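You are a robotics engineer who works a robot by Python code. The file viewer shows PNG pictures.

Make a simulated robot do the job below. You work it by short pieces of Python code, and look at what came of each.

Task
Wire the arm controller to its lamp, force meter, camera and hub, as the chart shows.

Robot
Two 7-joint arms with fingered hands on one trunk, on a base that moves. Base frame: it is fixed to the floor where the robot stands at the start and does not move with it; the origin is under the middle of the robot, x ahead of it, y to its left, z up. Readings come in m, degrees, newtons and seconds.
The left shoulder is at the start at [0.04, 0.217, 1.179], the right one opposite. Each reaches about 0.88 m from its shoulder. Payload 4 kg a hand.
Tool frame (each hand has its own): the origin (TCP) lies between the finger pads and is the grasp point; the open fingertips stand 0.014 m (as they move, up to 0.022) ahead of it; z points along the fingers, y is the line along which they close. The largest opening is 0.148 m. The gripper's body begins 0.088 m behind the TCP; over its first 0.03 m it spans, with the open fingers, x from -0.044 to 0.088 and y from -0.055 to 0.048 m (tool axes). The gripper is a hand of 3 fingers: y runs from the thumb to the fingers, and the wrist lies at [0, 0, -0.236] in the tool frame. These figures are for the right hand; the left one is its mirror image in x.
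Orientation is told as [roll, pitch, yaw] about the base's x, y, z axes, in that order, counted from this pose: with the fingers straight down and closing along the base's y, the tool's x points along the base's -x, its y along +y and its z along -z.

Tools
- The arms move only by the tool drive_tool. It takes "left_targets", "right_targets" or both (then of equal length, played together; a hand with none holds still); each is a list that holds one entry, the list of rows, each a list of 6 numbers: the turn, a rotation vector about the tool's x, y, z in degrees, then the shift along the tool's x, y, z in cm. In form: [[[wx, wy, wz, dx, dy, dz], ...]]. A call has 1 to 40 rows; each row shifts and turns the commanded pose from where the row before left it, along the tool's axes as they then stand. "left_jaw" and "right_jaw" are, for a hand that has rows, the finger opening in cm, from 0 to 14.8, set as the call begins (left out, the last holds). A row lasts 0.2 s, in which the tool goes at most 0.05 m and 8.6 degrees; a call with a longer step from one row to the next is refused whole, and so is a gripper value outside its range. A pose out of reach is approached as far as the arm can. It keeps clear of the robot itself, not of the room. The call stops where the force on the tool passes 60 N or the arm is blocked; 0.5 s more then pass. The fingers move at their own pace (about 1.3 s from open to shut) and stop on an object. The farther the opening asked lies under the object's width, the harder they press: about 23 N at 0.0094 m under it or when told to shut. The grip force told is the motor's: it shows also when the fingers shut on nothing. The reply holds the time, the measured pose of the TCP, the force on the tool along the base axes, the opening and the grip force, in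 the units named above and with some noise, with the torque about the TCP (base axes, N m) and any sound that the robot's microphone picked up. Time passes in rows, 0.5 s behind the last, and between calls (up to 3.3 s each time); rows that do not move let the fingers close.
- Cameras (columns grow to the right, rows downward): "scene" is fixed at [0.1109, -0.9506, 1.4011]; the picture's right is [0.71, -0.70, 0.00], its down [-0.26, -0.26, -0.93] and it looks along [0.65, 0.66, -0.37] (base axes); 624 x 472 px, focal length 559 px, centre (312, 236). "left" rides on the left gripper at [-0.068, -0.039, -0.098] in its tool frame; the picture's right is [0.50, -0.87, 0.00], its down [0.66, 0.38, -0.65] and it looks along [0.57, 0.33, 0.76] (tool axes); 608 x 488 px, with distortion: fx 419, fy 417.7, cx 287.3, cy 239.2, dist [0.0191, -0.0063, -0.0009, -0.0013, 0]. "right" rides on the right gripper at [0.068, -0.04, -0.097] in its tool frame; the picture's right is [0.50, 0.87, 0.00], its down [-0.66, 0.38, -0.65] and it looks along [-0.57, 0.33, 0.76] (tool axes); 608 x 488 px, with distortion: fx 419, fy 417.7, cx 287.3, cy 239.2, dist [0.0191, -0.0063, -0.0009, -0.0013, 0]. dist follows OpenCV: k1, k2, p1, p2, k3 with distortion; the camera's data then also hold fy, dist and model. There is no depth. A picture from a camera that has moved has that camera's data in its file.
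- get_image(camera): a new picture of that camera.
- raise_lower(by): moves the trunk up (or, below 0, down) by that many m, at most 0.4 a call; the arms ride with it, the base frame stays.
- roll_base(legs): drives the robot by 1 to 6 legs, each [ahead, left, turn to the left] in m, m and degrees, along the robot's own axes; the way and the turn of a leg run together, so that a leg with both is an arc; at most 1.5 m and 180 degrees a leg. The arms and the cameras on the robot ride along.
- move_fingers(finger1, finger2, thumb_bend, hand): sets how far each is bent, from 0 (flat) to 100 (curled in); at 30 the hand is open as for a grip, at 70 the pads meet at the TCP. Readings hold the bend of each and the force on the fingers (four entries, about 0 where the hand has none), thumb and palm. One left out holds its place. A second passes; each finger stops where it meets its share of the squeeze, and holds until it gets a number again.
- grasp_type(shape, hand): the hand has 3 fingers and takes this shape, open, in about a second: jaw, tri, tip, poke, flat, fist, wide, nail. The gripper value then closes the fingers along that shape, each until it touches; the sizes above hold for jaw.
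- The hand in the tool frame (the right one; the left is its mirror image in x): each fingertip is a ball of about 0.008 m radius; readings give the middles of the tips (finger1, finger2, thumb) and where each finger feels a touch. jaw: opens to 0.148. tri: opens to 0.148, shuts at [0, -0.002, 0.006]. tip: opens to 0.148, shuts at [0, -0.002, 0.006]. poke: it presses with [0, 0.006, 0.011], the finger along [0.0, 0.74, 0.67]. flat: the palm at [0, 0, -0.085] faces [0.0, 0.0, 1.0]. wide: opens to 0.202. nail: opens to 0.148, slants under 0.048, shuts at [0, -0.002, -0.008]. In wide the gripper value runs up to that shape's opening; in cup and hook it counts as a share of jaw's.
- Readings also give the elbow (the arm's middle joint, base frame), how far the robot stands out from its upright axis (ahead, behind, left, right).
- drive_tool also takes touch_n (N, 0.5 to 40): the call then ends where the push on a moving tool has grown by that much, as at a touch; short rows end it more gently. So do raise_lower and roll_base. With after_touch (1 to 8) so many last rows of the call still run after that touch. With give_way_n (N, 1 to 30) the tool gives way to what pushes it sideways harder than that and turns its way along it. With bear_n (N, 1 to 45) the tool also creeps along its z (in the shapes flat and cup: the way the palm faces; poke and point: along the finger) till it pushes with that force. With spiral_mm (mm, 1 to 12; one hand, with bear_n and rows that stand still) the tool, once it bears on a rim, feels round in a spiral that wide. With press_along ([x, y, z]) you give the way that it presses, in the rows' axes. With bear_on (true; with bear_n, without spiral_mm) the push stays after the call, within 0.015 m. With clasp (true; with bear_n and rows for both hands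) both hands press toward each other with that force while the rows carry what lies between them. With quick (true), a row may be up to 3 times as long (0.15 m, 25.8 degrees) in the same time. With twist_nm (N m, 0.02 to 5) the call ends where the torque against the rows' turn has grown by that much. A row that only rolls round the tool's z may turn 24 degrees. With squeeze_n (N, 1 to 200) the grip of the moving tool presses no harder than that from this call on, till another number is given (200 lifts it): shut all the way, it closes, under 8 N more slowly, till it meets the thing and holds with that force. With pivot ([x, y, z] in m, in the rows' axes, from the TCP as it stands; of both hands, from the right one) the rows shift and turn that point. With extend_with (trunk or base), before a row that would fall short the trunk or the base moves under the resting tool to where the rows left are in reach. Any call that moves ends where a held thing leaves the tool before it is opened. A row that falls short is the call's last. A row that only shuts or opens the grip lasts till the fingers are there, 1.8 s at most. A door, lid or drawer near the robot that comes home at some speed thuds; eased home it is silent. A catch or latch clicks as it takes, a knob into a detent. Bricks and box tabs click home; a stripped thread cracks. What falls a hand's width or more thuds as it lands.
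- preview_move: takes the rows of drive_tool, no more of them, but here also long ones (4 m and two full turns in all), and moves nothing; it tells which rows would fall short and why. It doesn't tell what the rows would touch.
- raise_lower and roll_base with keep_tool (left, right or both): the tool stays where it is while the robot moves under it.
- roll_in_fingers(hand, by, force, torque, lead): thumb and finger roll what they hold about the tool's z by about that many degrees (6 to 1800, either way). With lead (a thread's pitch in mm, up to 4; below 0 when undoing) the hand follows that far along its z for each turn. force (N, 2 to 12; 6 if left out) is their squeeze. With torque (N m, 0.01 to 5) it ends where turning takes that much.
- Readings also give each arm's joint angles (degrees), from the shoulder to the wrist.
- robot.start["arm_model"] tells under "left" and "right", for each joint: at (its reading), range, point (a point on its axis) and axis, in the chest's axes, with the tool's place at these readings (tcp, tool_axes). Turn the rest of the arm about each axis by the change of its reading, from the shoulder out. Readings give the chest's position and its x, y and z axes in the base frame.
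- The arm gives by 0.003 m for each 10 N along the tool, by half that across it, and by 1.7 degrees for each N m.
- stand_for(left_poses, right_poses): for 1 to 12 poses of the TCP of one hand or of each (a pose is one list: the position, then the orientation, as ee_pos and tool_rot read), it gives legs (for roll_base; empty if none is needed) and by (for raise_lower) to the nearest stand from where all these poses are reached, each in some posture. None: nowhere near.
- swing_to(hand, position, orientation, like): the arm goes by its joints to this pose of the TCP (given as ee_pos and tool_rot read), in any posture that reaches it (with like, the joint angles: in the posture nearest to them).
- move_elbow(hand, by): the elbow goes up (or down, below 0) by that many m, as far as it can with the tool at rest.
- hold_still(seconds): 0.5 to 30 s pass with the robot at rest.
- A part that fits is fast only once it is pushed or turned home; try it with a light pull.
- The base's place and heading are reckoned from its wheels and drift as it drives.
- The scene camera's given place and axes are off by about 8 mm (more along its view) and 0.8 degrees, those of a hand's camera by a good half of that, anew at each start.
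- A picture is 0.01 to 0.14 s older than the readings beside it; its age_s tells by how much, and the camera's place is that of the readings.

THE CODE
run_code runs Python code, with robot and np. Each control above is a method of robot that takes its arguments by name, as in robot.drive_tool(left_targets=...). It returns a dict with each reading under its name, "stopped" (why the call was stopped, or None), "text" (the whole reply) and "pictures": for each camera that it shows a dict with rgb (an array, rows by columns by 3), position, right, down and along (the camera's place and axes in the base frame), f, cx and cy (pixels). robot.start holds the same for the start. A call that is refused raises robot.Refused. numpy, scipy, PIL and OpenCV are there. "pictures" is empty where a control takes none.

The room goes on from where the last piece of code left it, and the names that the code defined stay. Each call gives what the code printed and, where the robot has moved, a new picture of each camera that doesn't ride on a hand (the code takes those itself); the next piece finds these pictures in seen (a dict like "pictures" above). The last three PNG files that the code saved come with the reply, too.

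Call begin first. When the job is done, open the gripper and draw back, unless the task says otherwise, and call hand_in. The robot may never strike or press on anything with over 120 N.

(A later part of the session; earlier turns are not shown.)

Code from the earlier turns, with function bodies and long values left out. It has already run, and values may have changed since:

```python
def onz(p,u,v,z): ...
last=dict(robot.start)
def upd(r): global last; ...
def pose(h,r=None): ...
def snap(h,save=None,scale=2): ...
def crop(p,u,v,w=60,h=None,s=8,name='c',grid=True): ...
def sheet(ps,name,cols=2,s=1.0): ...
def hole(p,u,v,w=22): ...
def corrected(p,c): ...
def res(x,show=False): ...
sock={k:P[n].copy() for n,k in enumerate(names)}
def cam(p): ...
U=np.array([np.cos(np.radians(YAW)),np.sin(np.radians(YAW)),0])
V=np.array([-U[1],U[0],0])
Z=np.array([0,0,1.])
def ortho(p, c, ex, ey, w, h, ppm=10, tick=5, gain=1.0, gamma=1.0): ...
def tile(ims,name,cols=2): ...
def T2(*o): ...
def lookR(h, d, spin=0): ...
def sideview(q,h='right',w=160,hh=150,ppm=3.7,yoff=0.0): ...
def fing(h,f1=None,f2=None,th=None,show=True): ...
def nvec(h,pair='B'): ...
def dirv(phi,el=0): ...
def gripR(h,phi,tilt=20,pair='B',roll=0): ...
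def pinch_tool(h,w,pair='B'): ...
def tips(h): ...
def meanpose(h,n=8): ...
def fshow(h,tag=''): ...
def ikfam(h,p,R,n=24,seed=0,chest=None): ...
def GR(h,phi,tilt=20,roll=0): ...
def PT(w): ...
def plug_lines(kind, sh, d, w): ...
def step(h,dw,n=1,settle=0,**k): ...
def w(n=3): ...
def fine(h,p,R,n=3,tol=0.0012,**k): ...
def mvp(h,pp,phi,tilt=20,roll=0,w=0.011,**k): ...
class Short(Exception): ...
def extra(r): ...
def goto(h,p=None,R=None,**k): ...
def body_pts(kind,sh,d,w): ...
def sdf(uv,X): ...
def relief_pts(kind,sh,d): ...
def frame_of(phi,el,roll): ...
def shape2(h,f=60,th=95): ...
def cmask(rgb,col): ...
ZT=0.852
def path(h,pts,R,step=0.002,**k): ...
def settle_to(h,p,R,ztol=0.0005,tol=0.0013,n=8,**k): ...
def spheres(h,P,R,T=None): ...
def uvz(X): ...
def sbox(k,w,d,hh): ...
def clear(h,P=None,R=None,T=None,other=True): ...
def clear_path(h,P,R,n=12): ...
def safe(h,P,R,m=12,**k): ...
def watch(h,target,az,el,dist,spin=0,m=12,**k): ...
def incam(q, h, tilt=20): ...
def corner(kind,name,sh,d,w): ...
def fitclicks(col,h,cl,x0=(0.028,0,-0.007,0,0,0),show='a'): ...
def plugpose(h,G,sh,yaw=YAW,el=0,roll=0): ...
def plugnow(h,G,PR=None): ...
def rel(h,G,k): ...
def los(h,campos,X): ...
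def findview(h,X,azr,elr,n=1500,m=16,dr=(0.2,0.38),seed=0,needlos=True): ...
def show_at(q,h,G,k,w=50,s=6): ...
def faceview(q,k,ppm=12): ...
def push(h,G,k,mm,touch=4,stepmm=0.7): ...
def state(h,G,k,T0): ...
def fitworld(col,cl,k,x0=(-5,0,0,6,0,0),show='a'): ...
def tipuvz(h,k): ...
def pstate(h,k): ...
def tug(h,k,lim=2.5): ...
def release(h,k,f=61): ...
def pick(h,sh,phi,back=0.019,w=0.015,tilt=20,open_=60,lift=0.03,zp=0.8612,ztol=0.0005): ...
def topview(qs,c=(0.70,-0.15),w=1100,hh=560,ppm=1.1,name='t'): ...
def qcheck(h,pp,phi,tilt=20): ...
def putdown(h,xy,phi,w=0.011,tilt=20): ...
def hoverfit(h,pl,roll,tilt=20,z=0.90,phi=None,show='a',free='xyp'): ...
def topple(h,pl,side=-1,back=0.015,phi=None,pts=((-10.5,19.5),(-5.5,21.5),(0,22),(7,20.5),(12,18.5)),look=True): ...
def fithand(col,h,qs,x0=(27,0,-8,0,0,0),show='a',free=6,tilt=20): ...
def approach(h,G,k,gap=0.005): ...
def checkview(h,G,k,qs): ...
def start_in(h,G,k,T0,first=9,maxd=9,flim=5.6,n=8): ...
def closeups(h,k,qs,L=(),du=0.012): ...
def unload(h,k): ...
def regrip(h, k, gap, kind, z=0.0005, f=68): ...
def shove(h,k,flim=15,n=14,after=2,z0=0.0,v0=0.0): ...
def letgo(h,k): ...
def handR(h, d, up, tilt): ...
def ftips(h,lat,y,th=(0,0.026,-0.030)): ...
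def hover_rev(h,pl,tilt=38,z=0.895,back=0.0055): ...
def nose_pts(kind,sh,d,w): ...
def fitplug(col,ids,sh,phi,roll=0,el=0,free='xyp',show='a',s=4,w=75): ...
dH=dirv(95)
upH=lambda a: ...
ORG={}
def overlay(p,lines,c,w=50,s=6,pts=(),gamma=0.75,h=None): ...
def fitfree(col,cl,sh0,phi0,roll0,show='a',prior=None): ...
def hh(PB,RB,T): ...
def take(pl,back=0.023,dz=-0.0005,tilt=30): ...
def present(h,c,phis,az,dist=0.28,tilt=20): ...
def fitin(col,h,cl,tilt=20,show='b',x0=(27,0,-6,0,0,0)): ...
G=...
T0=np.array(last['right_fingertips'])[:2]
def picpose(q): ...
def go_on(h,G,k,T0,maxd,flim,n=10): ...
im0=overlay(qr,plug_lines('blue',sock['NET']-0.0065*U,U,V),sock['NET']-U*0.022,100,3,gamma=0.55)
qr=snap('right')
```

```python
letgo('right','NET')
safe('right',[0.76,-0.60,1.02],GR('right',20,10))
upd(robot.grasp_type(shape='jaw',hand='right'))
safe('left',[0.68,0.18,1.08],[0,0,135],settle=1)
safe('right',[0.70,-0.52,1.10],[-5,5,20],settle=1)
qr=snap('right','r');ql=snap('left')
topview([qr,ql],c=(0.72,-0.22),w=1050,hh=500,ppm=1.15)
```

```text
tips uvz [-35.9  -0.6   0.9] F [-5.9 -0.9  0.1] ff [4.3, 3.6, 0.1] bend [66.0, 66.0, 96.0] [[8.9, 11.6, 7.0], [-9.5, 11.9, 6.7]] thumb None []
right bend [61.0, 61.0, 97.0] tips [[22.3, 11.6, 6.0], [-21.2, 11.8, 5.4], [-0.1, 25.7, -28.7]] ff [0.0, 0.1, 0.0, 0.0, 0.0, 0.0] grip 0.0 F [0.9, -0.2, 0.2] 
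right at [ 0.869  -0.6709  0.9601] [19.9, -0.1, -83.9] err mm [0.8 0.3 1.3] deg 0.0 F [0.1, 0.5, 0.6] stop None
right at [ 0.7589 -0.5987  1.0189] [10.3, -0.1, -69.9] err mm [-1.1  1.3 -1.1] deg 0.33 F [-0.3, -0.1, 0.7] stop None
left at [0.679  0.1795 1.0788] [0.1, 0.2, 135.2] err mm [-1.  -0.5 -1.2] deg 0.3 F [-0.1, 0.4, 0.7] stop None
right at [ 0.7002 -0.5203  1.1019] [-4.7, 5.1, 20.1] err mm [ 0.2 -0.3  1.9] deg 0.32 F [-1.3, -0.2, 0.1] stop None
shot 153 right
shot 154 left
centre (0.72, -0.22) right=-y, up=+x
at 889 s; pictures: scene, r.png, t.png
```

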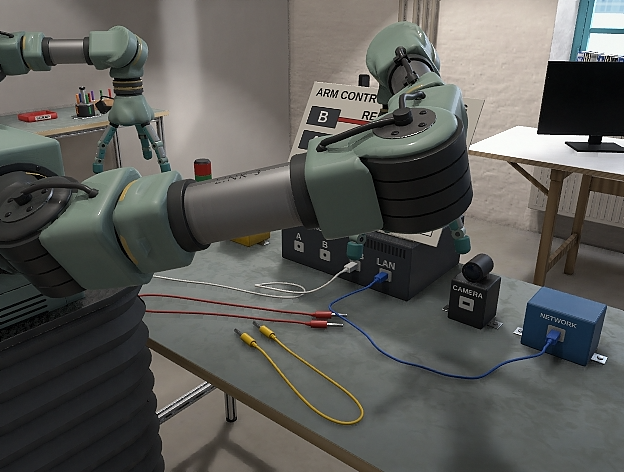

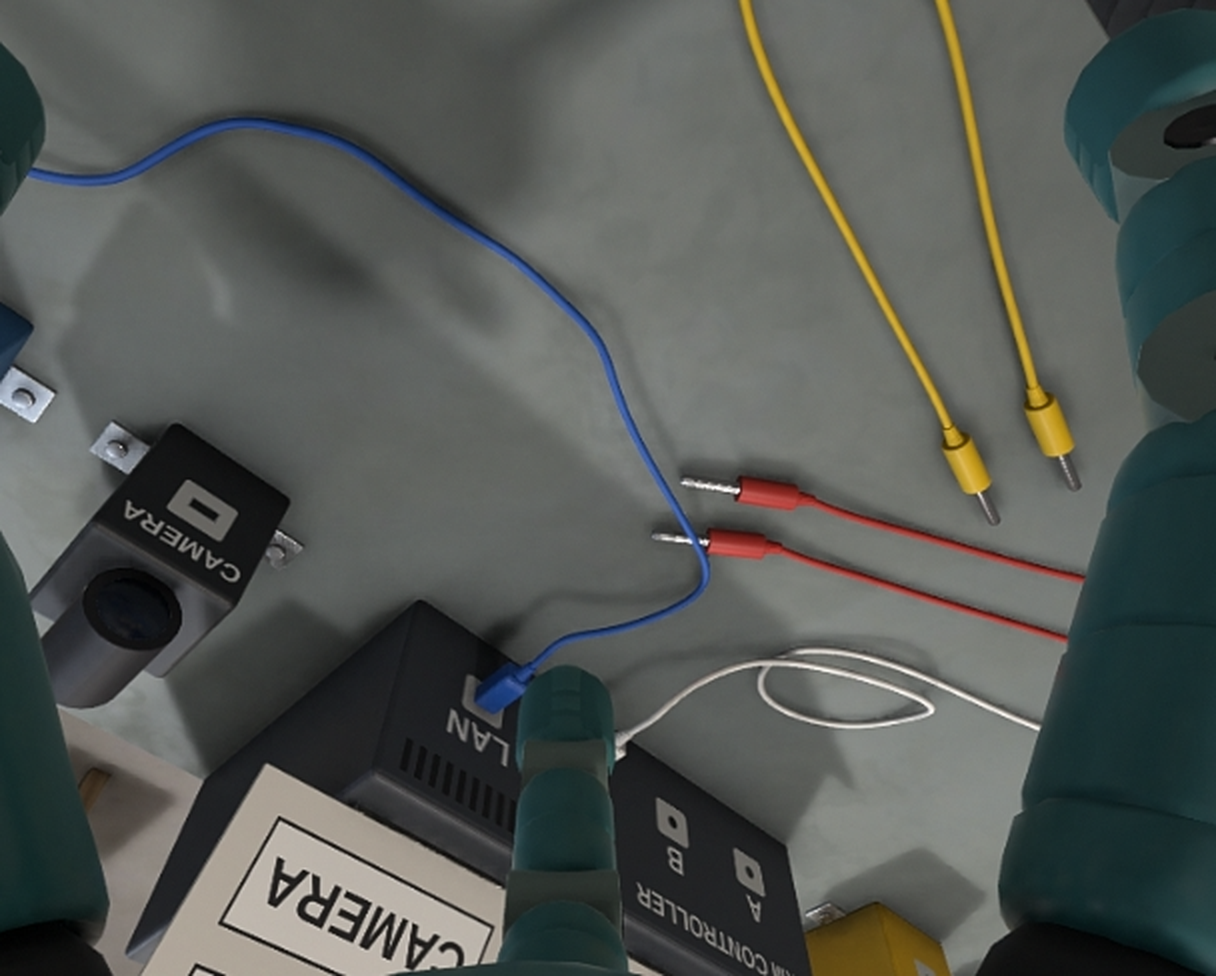

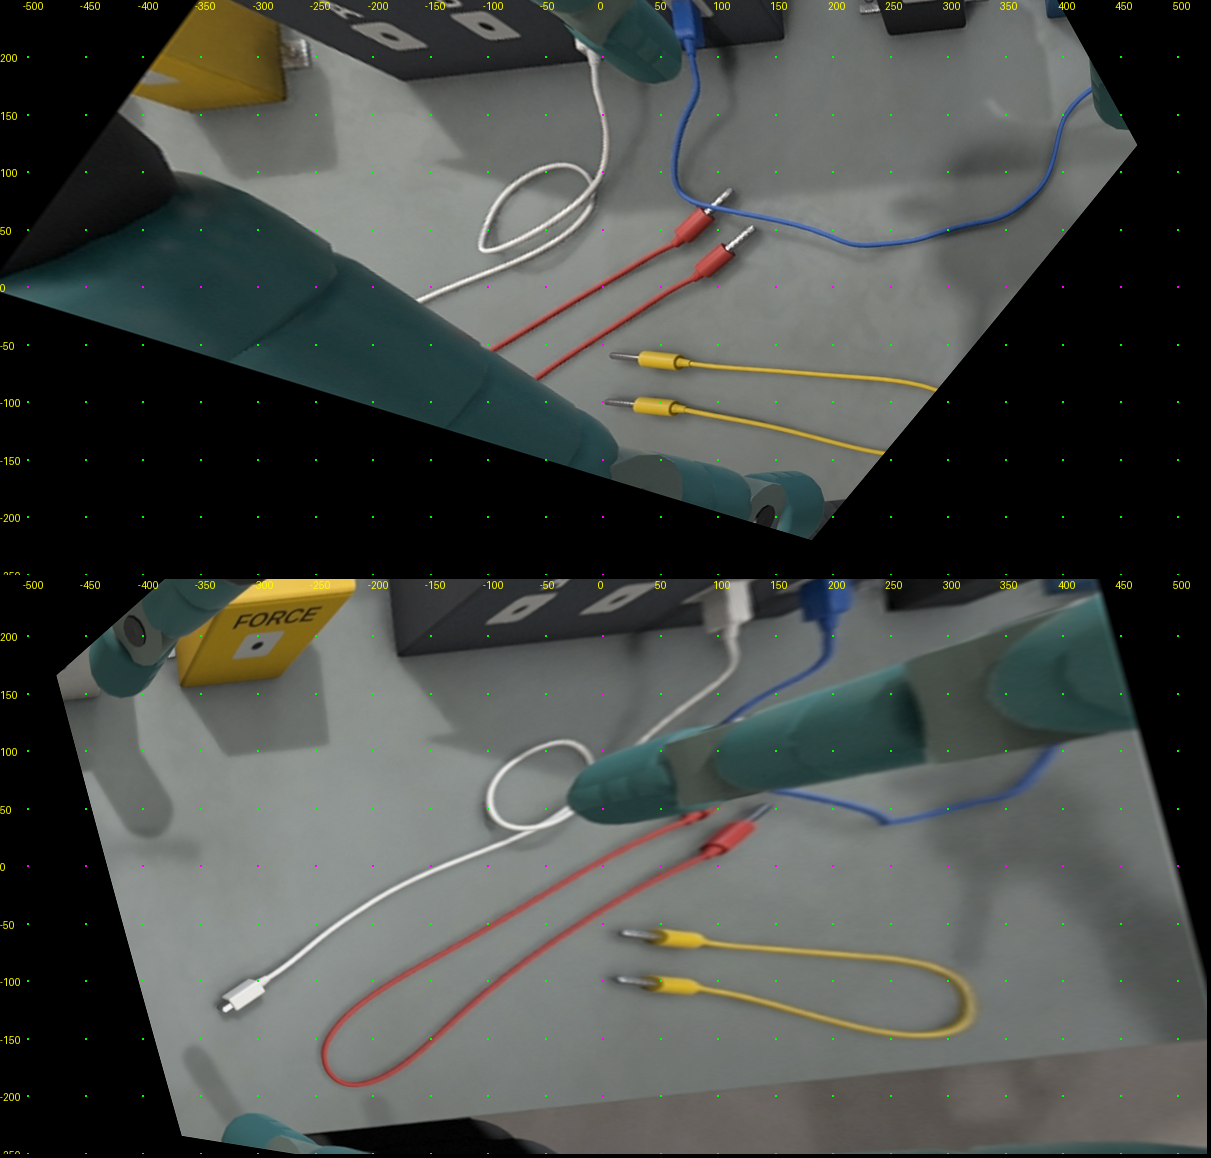

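```python
import inspect
im=robot.get_image(camera='scene')
from PIL import Image
Image.fromarray(im['pictures']['scene']['rgb']).resize((1248,944),Image.LANCZOS).save('a.png')
```

```text
at 889 s; pictures: a.png
```

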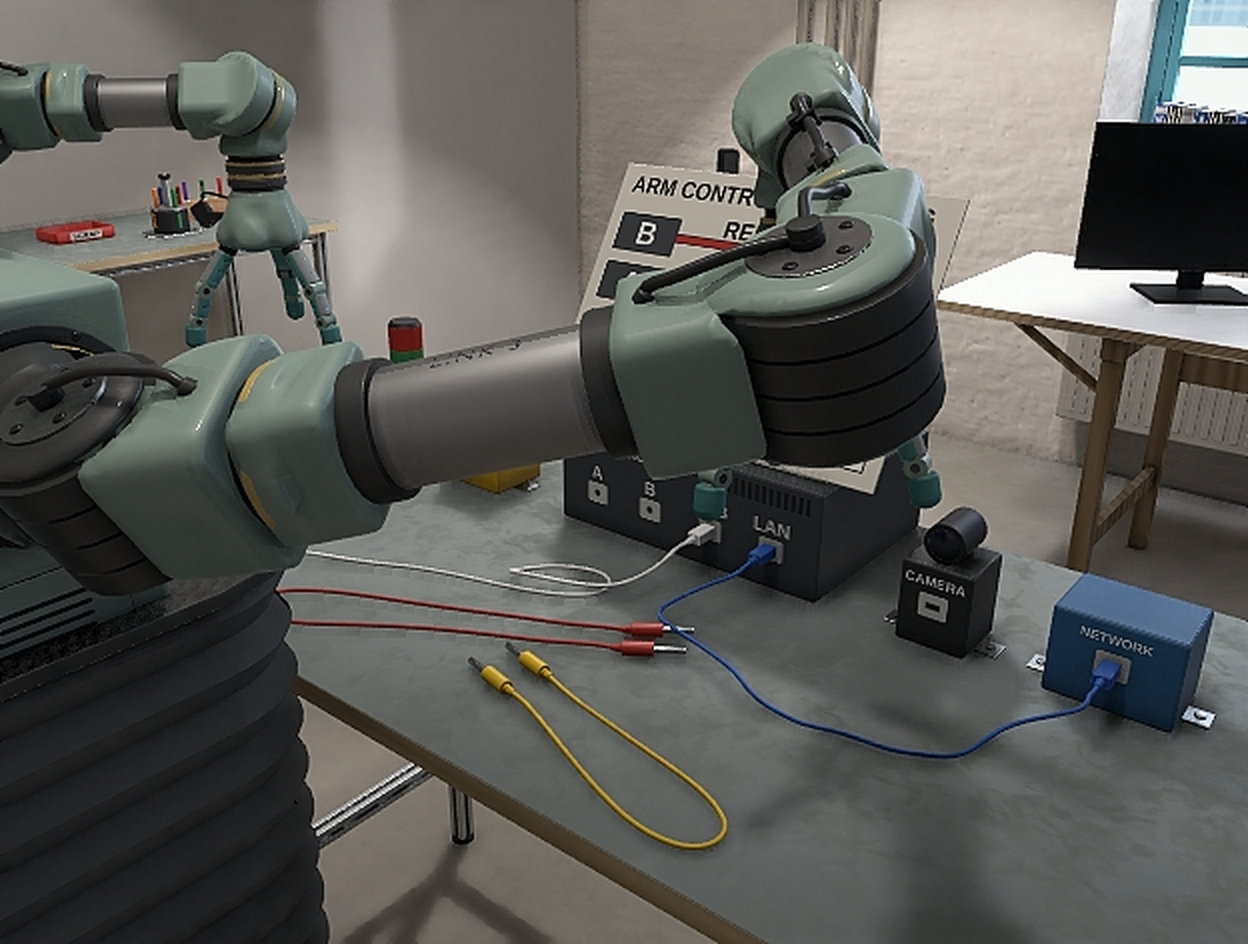

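```python
w2=dict(sh=np.array([0.602,0.109,ZT+0.0075]),phi=124,d=dirv(124),col='white',kind='white')
print(qcheck('left',[0.605,0.105,0.87],-56,38))
shape2('left',61)
print(pose('left')[0],last['left_joint angles'])
safe('left',np.array([0.64,0.13,1.02]),GR('left',-60,20))
q=hover_rev('left',w2)
d,w=frame_of(124,0,90)
tile([overlay(q,plug_lines('white',w2['sh'],d,w),w2['sh']-0.012*d,w=100,s=4),Image.fromarray(q['rgb'])],'a')
```

```text
(array([ 67.,  76., -90., 127.,  92., -45.,  -3.]), np.float64(0.0))
left 891.3 [61.0, 61.0, 97.0] [[-20.0, 12.1, 6.6], [21.1, 11.9, 6.0], [0.2, 24.0, -34.0]] [0.0, 0.1, 0.0, 0.1, 0.0, 0.0]
[0.6788 0.1794 1.0791] [120.7, 49.6, -110.3, 98.6, 145.4, -110.3, -59.8]
left at [0.6394 0.1316 1.0198] [19.8, -0.1, -150.5] err mm [-0.6  1.6 -0.2] deg 0.55 F [-0.3, 0.1, 0.2] stop None
left at [0.6028 0.1123 0.963 ] [38.0, 0.2, -145.9] err mm [ 3.2 -0.3 -1.9] deg 0.22 F [-0.7, -0.2, 0.2] stop None
left at [0.5975 0.1117 0.8971] [38.1, -0.3, -146.0] err mm [-2.1 -0.9  2.2] deg 0.32 F [0.2, 0.3, -0.2] stop None
[98.1, 75.8, -121.3, 129.3, 94.0, -38.3, -2.1] {'table': 38, 'force': 232, 'lamp': 237}
shot 155 left
at 899 s; pictures: scene, a.png
```

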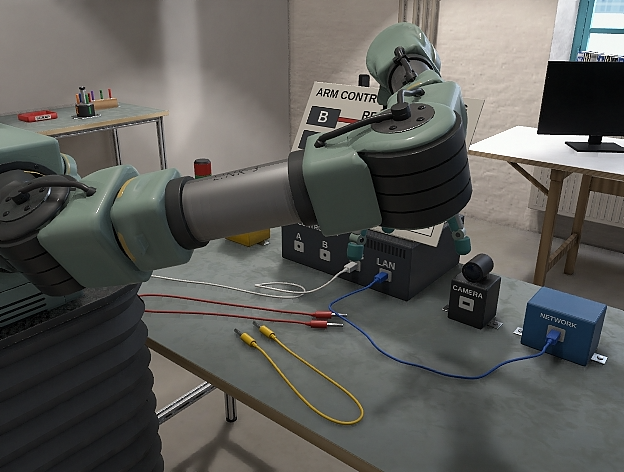

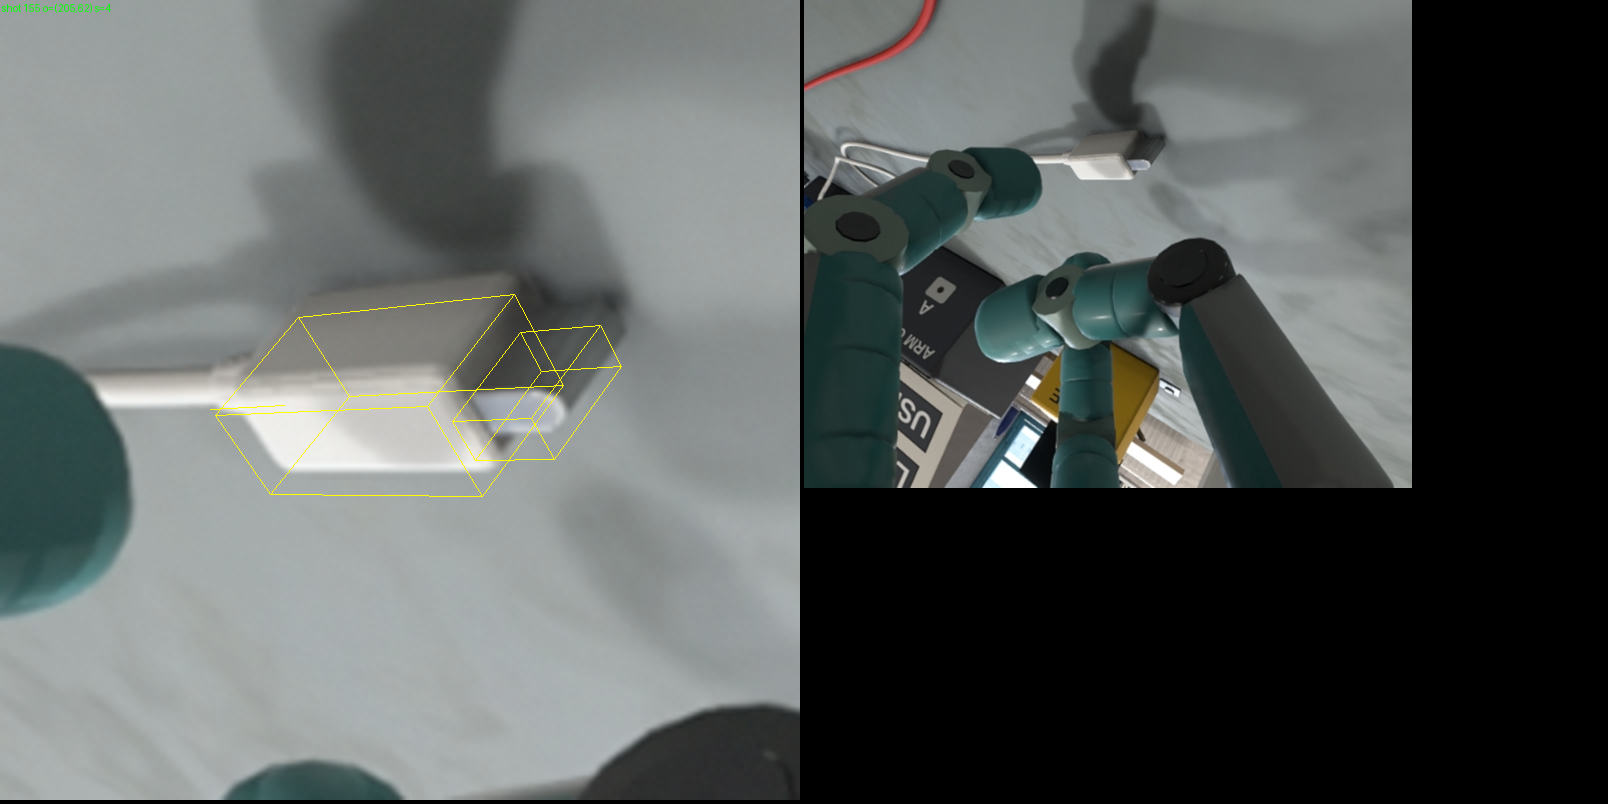

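```python
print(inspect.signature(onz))
o,s=ORG[155]
pts=[(443,370),(499,468),(230,385),(283,469)]
X=np.array([onz(cam(155),*(np.array(p)/s-.5+o),ZT+0.015) for p in pts]) if len(inspect.signature(onz).parameters)==4 else np.array([onz(cam(155),np.array(p)/s-.5+o,ZT+0.015) for p in pts])
print(X); f=X[:2].mean(0); r_=X[2:].mean(0); d=f-r_; print(np.linalg.norm(d),np.degrees(np.arctan2(d[1],d[0])),np.linalg.norm(X[0]-X[1]),f)
```

```text
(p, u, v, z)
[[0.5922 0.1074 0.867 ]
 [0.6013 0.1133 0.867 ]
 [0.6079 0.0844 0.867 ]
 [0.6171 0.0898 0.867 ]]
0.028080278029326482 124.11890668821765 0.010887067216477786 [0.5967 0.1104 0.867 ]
at 899 s; pictures: none, as the robot has not moved
```

```python
w2['sh']=np.array([0.597,0.1106,ZT+0.0075])
c_=w2['sh']-0.006*w2['d'];R=GR('left',124-180,38)
fing('left',63,63)
settle_to('left',np.array([c_[0],c_[1],0.882])-R@PT(0.011),R,ztol=0.001)
upd(robot.hold_still(seconds=0.5))
q=snap('left')
d,w=frame_of(124,0,90)
tile([overlay(q,plug_lines('white',w2['sh'],d,w),w2['sh']-0.012*d,w=100,s=4)],'a',1)
print(tips('left'))
```

```text
left bend [63.0, 63.0, 97.0] tips [[-17.8, 11.2, 6.2], [18.4, 10.6, 6.0], [0.1, 25.2, -28.9]] ff [0.1, 0.1, 0.0, 0.0, 0.0, 0.1] grip 0.0 F [-0.7, 0.4, 0.7] 
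settled 3 [0.5 1.1 0.4] [-0.4, -0.5, 0.3]
shot 156 left
[[0.5877 0.0946 0.8842]
 [0.6174 0.1153 0.884 ]
 [0.5969 0.1132 0.9202]]
at 902 s; pictures: scene, a.png
```

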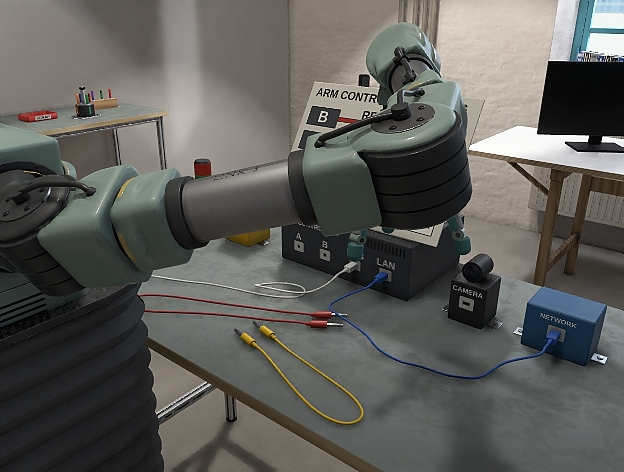

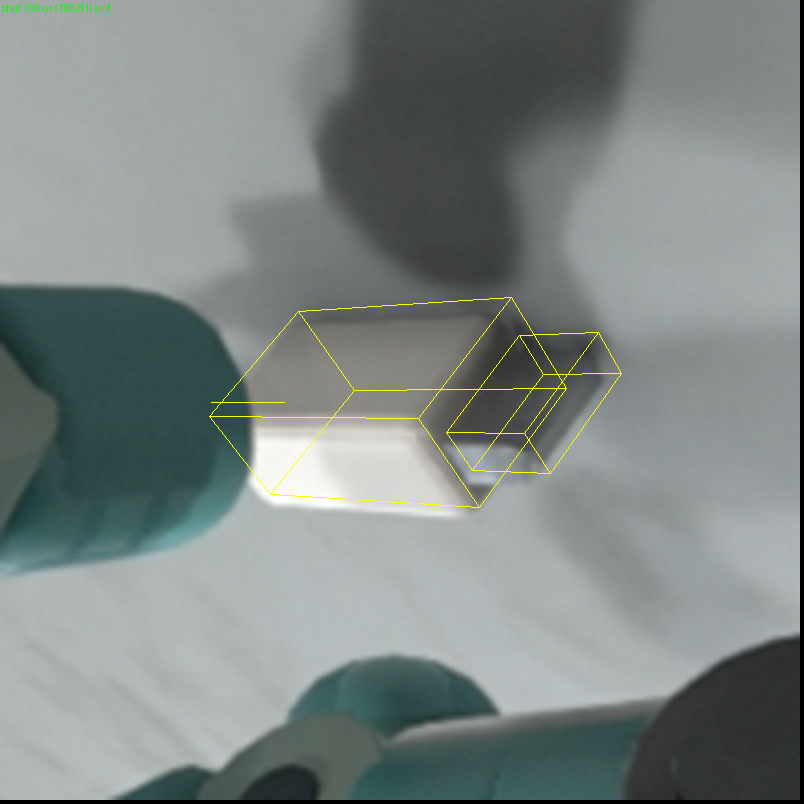

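```python
w2['sh']=np.array([0.5985,0.1102,ZT+0.0075])
pick('left',w2['sh']-0.006*w2['d'],124-180,back=0,w=0.011,tilt=38,open_=63,zp=0.8635,ztol=0.0008,lift=0.04)
q=snap('left','a')
```

```text
settled 2 [ 0.5 -0.2  0.1] [0.5, 0.0, -0.4]
left bend [68.0, 67.0, 97.0] tips [[-11.6, 5.2, 6.3], [12.0, 5.5, 6.8], [0.1, 25.7, -28.6]] ff [6.6, 7.2, 0.0, 0.1, 0.0, 0.1] grip 6.5 F [0.2, 0.7, 4.5] 
[[-0.006, 0.0053, 0.0058], [0.0058, 0.0047, 0.0056], None] [[0.5912 0.0998 0.8633]
 [0.6111 0.1125 0.8632]]
left at [0.5957 0.1119 0.9046] [38.0, 0.0, -146.1] err mm [-0.7 -1.  -0.5] deg 0.1 F [-0.4, 0.4, -0.3] stop None
 909.9 [68.0, 68.0, 98.0] [[-12.3, 2.5, 5.5], [12.0, 2.6, 5.8], [-0.5, 26.0, -28.8]] [6.5, 6.6, 0.0, 0.0, 0.0, 0.0]
[[-0.0059, 0.0035, 0.0065], [0.0062, 0.0025, 0.0057], None]
shot 157 left
at 910 s; pictures: scene, a.png
```

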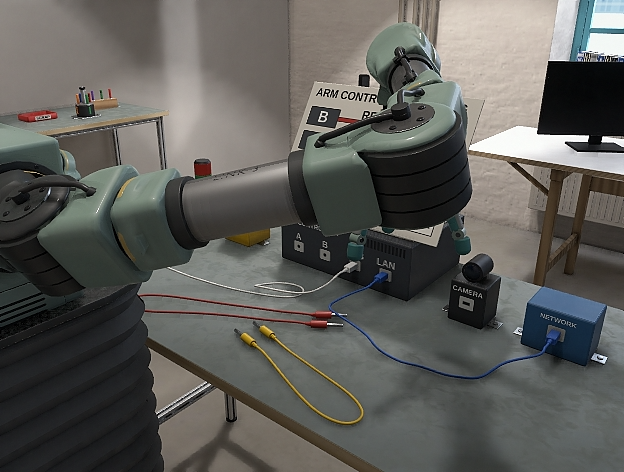

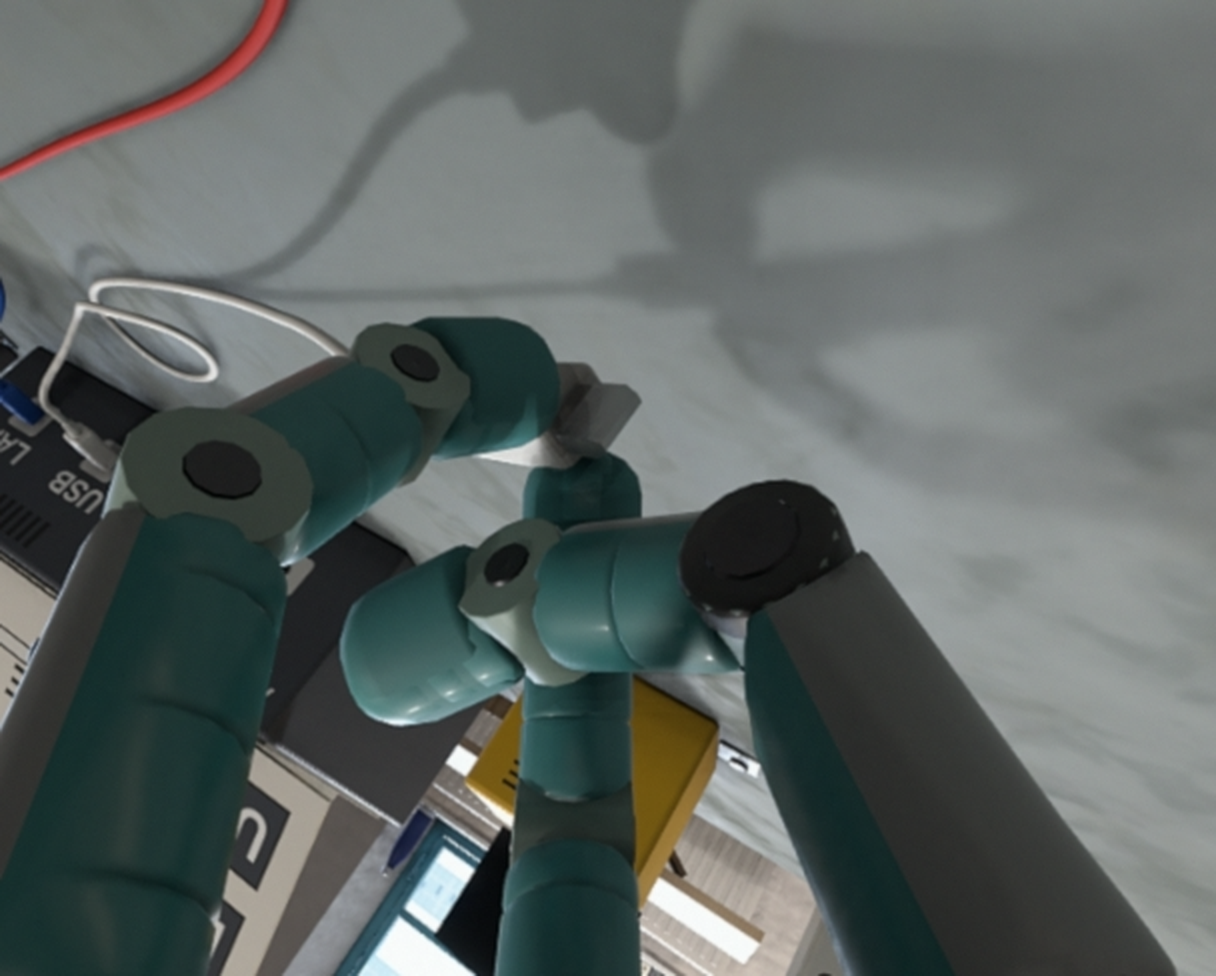

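```python
cH=np.array([0.76,-0.08,0.985])
RA=handR('left',-dH,upH(68),38); PA=cH-RA@np.array([0,0.003,0.0055])
R1=handR('left',-dirv(105),Z,38)
safe('left',np.array([0.66,0.05,0.96]),R1,step=0.012,ang=4); fshow('left')
R2=handR('left',-dH,upH(30),38)
safe('left',np.array([0.73,-0.03,0.985]),R2,step=0.012,ang=4); print(last['left_joint angles'])
safe('left',PA,RA,step=0.012,ang=4,settle=1); fshow('left'); print(last['left_joint angles'])
shape2('right',58)
safe('right',np.array([0.74,-0.40,1.08]),GR('right',100,10)); print(last['right_joint angles'])
RB=handR('right',dH,upH(-22),20); PB=cH-0.017*dH-RB@np.array([0,0.008,0.006])
safe('right',PB-0.13*dH+0.06*upH(-22),RB); print(last['right_joint angles'])
qs=[]
for a,b in((0.075,0.03),(0.04,0.02)):
    safe('right',PB-a*dH+b*upH(-22),RB,step=0.01,settle=1,m=6); upd(robot.hold_still(seconds=0.5)); qs.append(snap('right'))
sh0=cH+0.006*dH
tile([overlay(q,[],sh0-0.012*dH,w=75,s=4) for q in qs],'a')
```

```text
left at [0.661  0.05   0.9588] [38.0, -0.1, -164.6] err mm [ 1.   0.  -1.2] deg 0.41 F [0.2, 0.6, 0.1] stop None
 912.4 [68.0, 68.0, 99.0] [[-12.3, 2.5, 5.5], [12.0, 2.6, 5.8], [0.3, 24.7, -29.2]] [6.5, 6.5, 0.0, 0.0, 0.0, 0.1]
left at [ 0.7312 -0.0299  0.9859] [37.9, 30.2, -175.3] err mm [1.2 0.1 0.9] deg 0.33 F [-0.8, 0.2, -1.1] stop None
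[100.4, 49.0, -109.6, 120.0, 83.0, -35.9, -12.5]
left at [ 0.7545 -0.0746  0.9847] [37.5, 67.9, -175.4] err mm [-2.7 -0.1 -1.2] deg 0.22 F [0.3, 0.0, -0.5] stop None
 917.6 [68.0, 68.0, 99.0] [[-12.3, 2.5, 5.5], [12.0, 2.6, 5.8], [0.3, 24.7, -29.2]] [6.5, 6.3, 0.0, 0.1, 0.0, 0.0]
[68.5, 45.4, -89.3, 127.9, 15.2, -50.6, 11.6]
right 920.3 [57.0, 57.0, 98.0] [[28.4, 16.6, 6.1], [-28.1, 16.2, 5.7], [-0.3, 24.6, -33.5]] [0.1, 0.1, 0.1, 0.0, 0.1, 0.1]
right at [ 0.7398 -0.3999  1.0784] [9.5, 0.3, 10.0] err mm [-0.2  0.1 -1.6] deg 0.58 F [0.9, -0.4, 0.3] stop None
[109.1, 53.8, -93.4, 97.2, 148.5, -115.5, -10.2]
right at [ 0.7983 -0.2326  1.0441] [20.4, 21.7, 5.1] err mm [1.2 1.3 0.8] deg 0.48 F [-0.7, 0.6, -0.2] stop None
[92.7, 22.4, -77.7, 54.6, 164.6, -135.2, 5.1]
right at [ 0.7823 -0.1806  1.0155] [20.0, 22.0, 5.0] err mm [ 1.2 -0.5 -0. ] deg 0.0 F [0.0, -0.1, 0.2] stop None
shot 158 right
right at [ 0.7717 -0.1453  1.0067] [20.0, 22.1, 5.5] err mm [-2.6  0.3  0.5] deg 0.51 F [0.2, -0.2, 0.4] stop None
shot 159 right
at 929 s; pictures: scene, a.png
```

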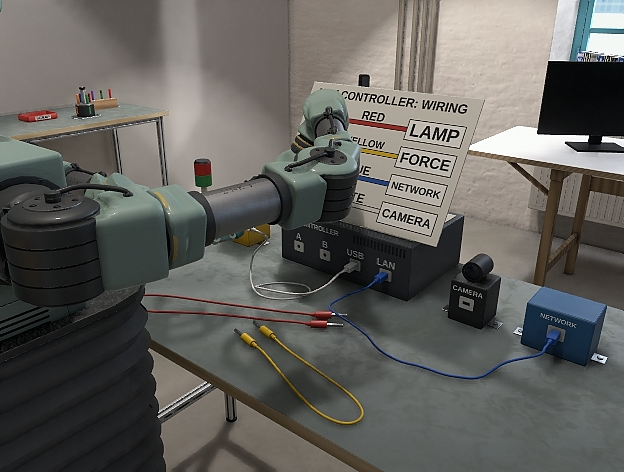

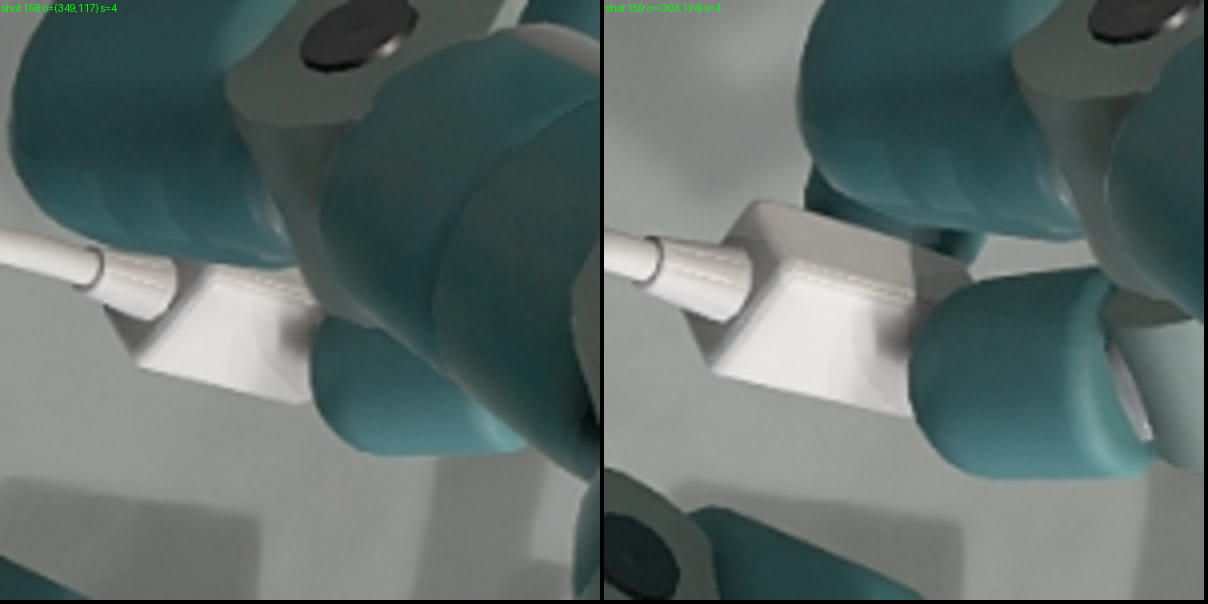

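```python
pl=fitfree('white',{158:{'rrt':(135,368),'rrb':(101,306),'rlt':(209,264)},159:{'rlt':(187,258),'rlb':(153,196),'rrt':(107,376),'rrb':(76,311),'flb':(364,260)}},sh0,95,22)
print(tips('left'))
```

```text
pose [763.  -77.  984.4  96.2   6.   19. ] +- [0.8 2.4 2.4 1.1 1.5 1.6] offs [-0.6 -0.3  0.5  0.3] rms 0.31
[[ 0.7541 -0.0794  0.9725]
 [ 0.7623 -0.0802  0.9947]
 [ 0.7208 -0.0786  0.9999]]
at 929 s; pictures: a.png
```

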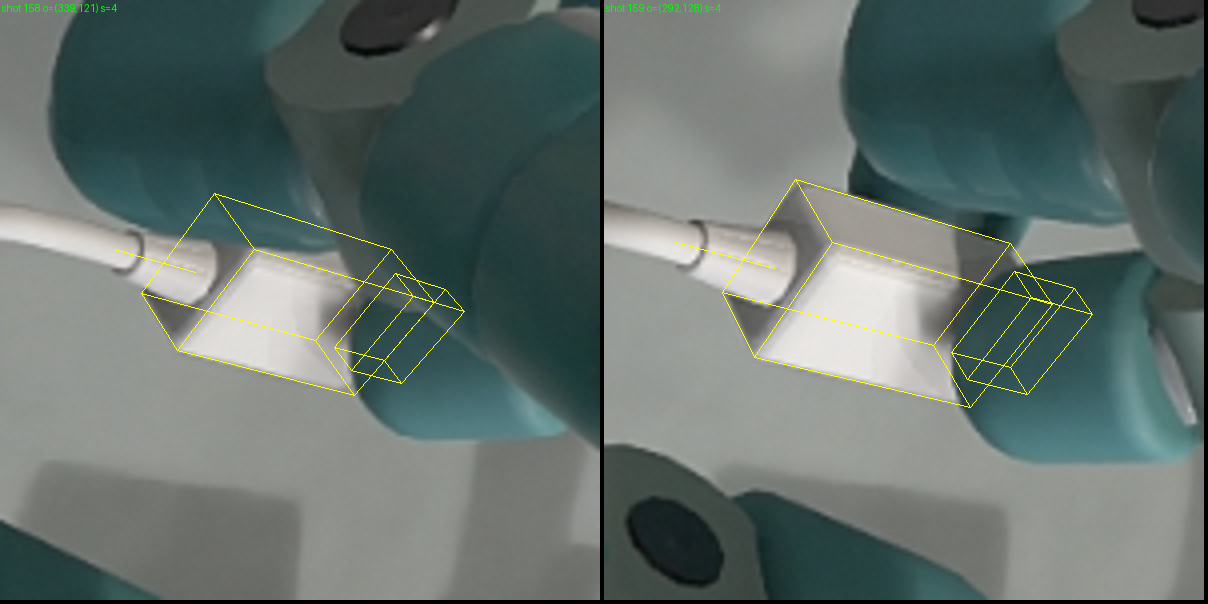

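```python
pl['sh']=np.array([0.7626,-0.0760,0.9834])
take(pl)
q=snap('right'); q2=snap('left')
tile([overlay(q,plug_lines('white',pl['sh'],pl['d'],pl['w']),pl['sh']-0.012*pl['d'],w=100,s=3),overlay(q2,plug_lines('white',pl['sh'],pl['d'],pl['w']),pl['sh']-0.012*pl['d'],w=100,s=3)],'a')
```

```text
right at [ 0.7742 -0.1304  0.9907] [36.1, 18.8, 7.7] err mm [ 1.4 -0.1  0.5] deg 0.49 F [-0.2, 0.1, 0.0] stop None
right at [ 0.767  -0.1125  0.9795] [36.1, 18.8, 8.2] err mm [ 0.2 -0.8 -1.3] deg 0.22 F [-0.7, -0.2, -0.2] stop None
settled 1 [1.1 0.2 0.1] [-0.5, 0.5, -0.4]
L 935.7 [68.0, 68.0, 99.0] [[-12.3, 2.5, 5.5], [11.2, 4.2, 5.7], [0.6, 24.8, -29.1]] [6.4, 6.5, 0.1, 0.1, 0.1, 0.0]
R 935.7 [61.0, 61.0, 97.0] [[21.8, 12.0, 6.0], [-21.7, 13.0, 6.4], [0.7, 25.7, -29.1]] [0.0, 0.0, 0.1, 0.0, 0.0, 0.1]
[-0.3, 0.0, 0.7] [-0.5, 0.5, -0.4]
right tips in plug frame [[-18.6  20.8   2.7]
 [-17.5 -22.7   2.5]]
shot 160 right
shot 161 left
at 936 s; pictures: scene, a.png
```

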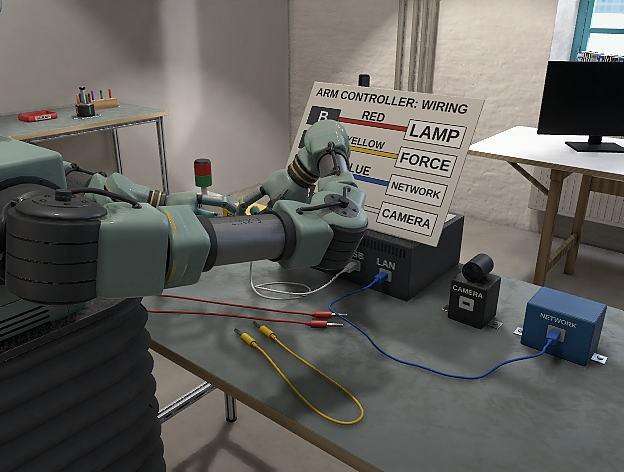

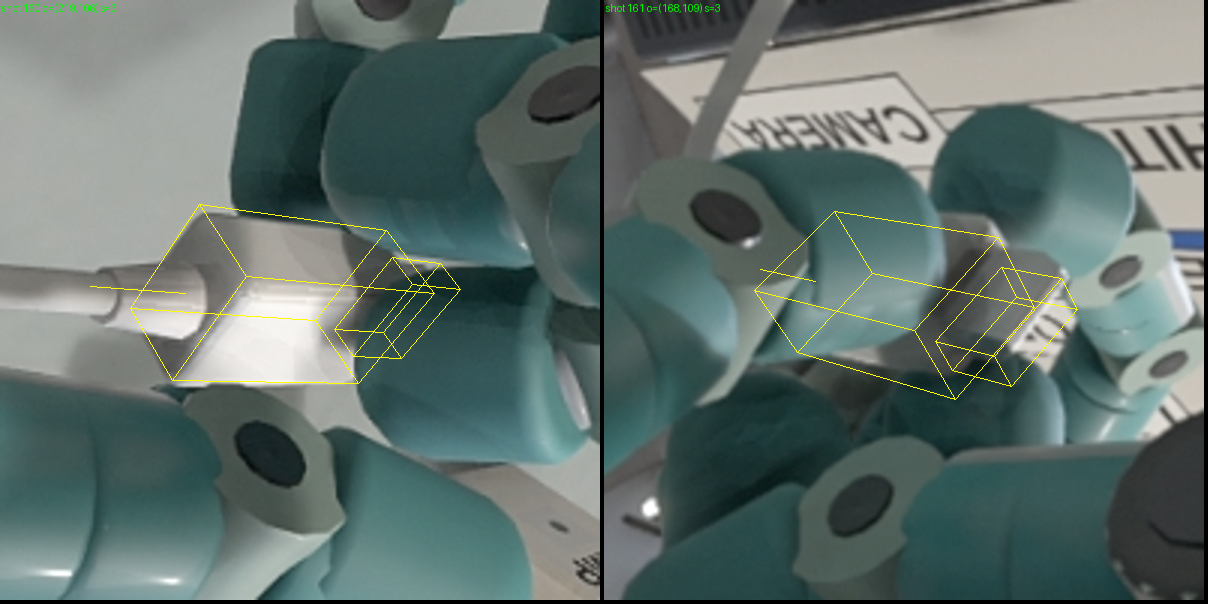

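```python
fing('right',65,65); r=fing('right',68,68); print(r.get('right_touch'),r['left_ft_force']); fshow('left')
t_=tips('right')[:2]-pl['sh'];up_=np.cross(pl['d'],pl['w']);print((np.c_[t_@pl['d'],t_@pl['w'],t_@up_]*1000).round(1))
q=snap('right'); q2=snap('left')
tile([overlay(q,[],pl['sh']-0.012*pl['d'],w=100,s=3),overlay(q2,[],pl['sh']-0.012*pl['d'],w=100,s=3)],'a')
```

```text
right bend [65.0, 66.0, 97.0] tips [[15.0, 9.1, 5.8], [-14.0, 7.9, 5.8], [0.7, 25.7, -29.1]] ff [0.9, 1.2, 0.0, 0.0, 0.1, 0.0] grip 1.3 F [0.7, 0.7, -0.4] 
right bend [66.0, 66.0, 96.0] tips [[13.5, 2.3, 8.3], [-13.8, 3.8, 8.2], [0.1, 25.8, -28.9]] ff [5.0, 6.7, 0.0, 0.0, 0.1, 0.0] grip 5.4 F [1.6, 1.0, 1.1] 
[[0.0078, 0.002, 0.008], [-0.0082, 0.0052, 0.0088], None] [-2.8, -0.5, -1.2]
 939.4 [69.0, 67.0, 99.0] [[-11.1, 2.3, 6.0], [11.0, 4.7, 6.6], [0.1, 26.1, -29.3]] [7.8, 6.5, 0.0, 0.0, 0.0, 0.0]
[[-23.3  13.1  -2.9]
 [-22.  -14.2  -2.3]]
shot 162 right
shot 163 left
at 939 s; pictures: scene, a.png
```

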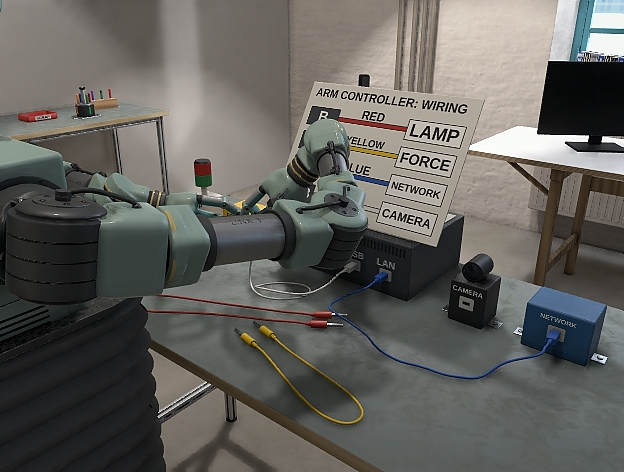

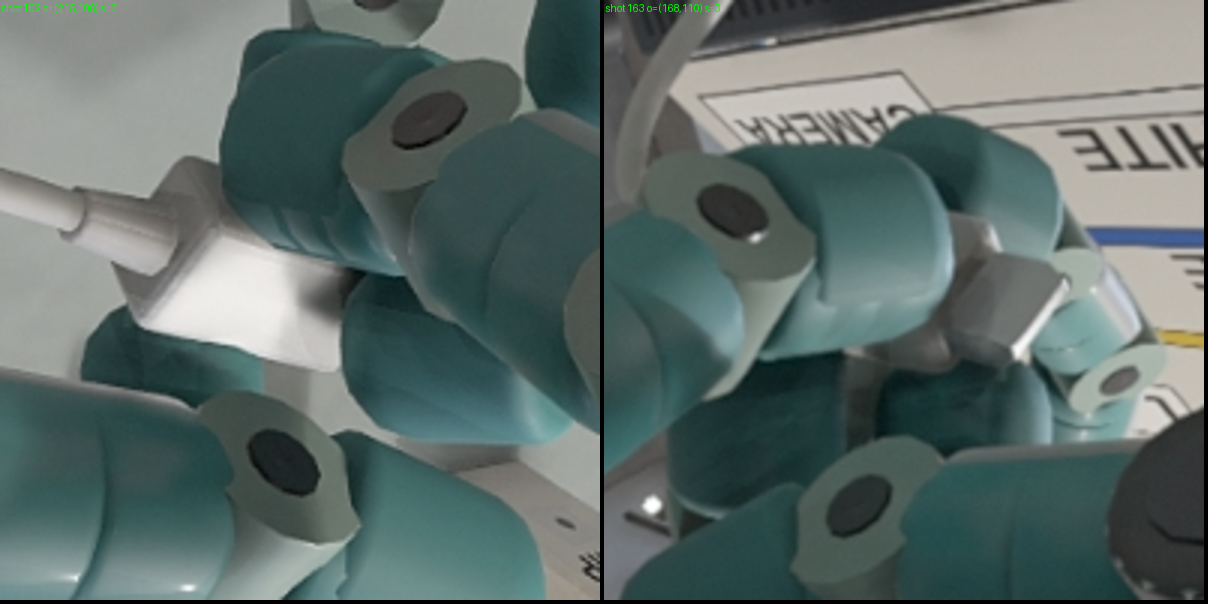

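```python
fing('left',65,65); r=fing('right',74,74); print(r.get('right_touch'))
assert min(r['right_finger forces'][:2])>3
fing('left',62,62)
P,R=pose('left'); goto('left',P+0.03*pl['d'],R,step=0.005); fshow('right')
goto('left',P+0.08*pl['d']+0.01*Z,R,step=0.012); fshow('right')
q=snap('right','a')
```

```text
left bend [65.0, 65.0, 97.0] tips [[-15.3, 9.1, 6.5], [14.4, 9.6, 6.7], [0.1, 26.1, -29.3]] ff [0.0, 0.0, 0.0, 0.0, 0.1, 0.0] grip 0.0 F [0.2, 0.2, 0.3] 
right bend [67.0, 67.0, 96.0] tips [[13.9, 4.1, 7.1], [-14.6, 3.1, 5.5], [0.6, 25.1, -28.6]] ff [6.9, 7.1, 0.1, 0.1, 0.0, 0.0] grip 6.6 F [0.2, 0.1, 0.1] 
[[0.0081, 0.0026, 0.0066], [-0.008, 0.0043, 0.0059], None]
left bend [62.0, 62.0, 97.0] tips [[-20.3, 11.0, 6.0], [19.9, 10.8, 6.0], [0.1, 26.1, -29.3]] ff [0.1, 0.0, 0.0, 0.0, 0.0, 0.0] grip 0.1 F [0.1, 0.0, 0.6] 
left at [ 0.7507 -0.0454  0.9887] [37.9, 67.8, -175.0] err mm [-1.2 -1.3  1.1] deg 0.0 F [0.7, 0.5, 0.3] stop None
 945.1 [67.0, 67.0, 96.0] [[13.9, 4.1, 7.1], [-14.6, 3.1, 5.5], [0.1, 25.6, -29.8]] [6.9, 7.0, 0.0, 0.1, 0.0, 0.1]
left at [0.7477 0.0051 1.0032] [38.0, 67.9, -175.0] err mm [ 1.1 -0.2  0.4] deg 0.14 F [0.6, 0.9, -0.6] stop None
 946.6 [67.0, 67.0, 96.0] [[13.9, 4.1, 7.1], [-14.6, 3.1, 5.5], [0.1, 25.6, -29.8]] [6.9, 7.0, 0.1, 0.2, 0.0, 0.0]
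shot 164 right
at 947 s; pictures: scene, a.png
```

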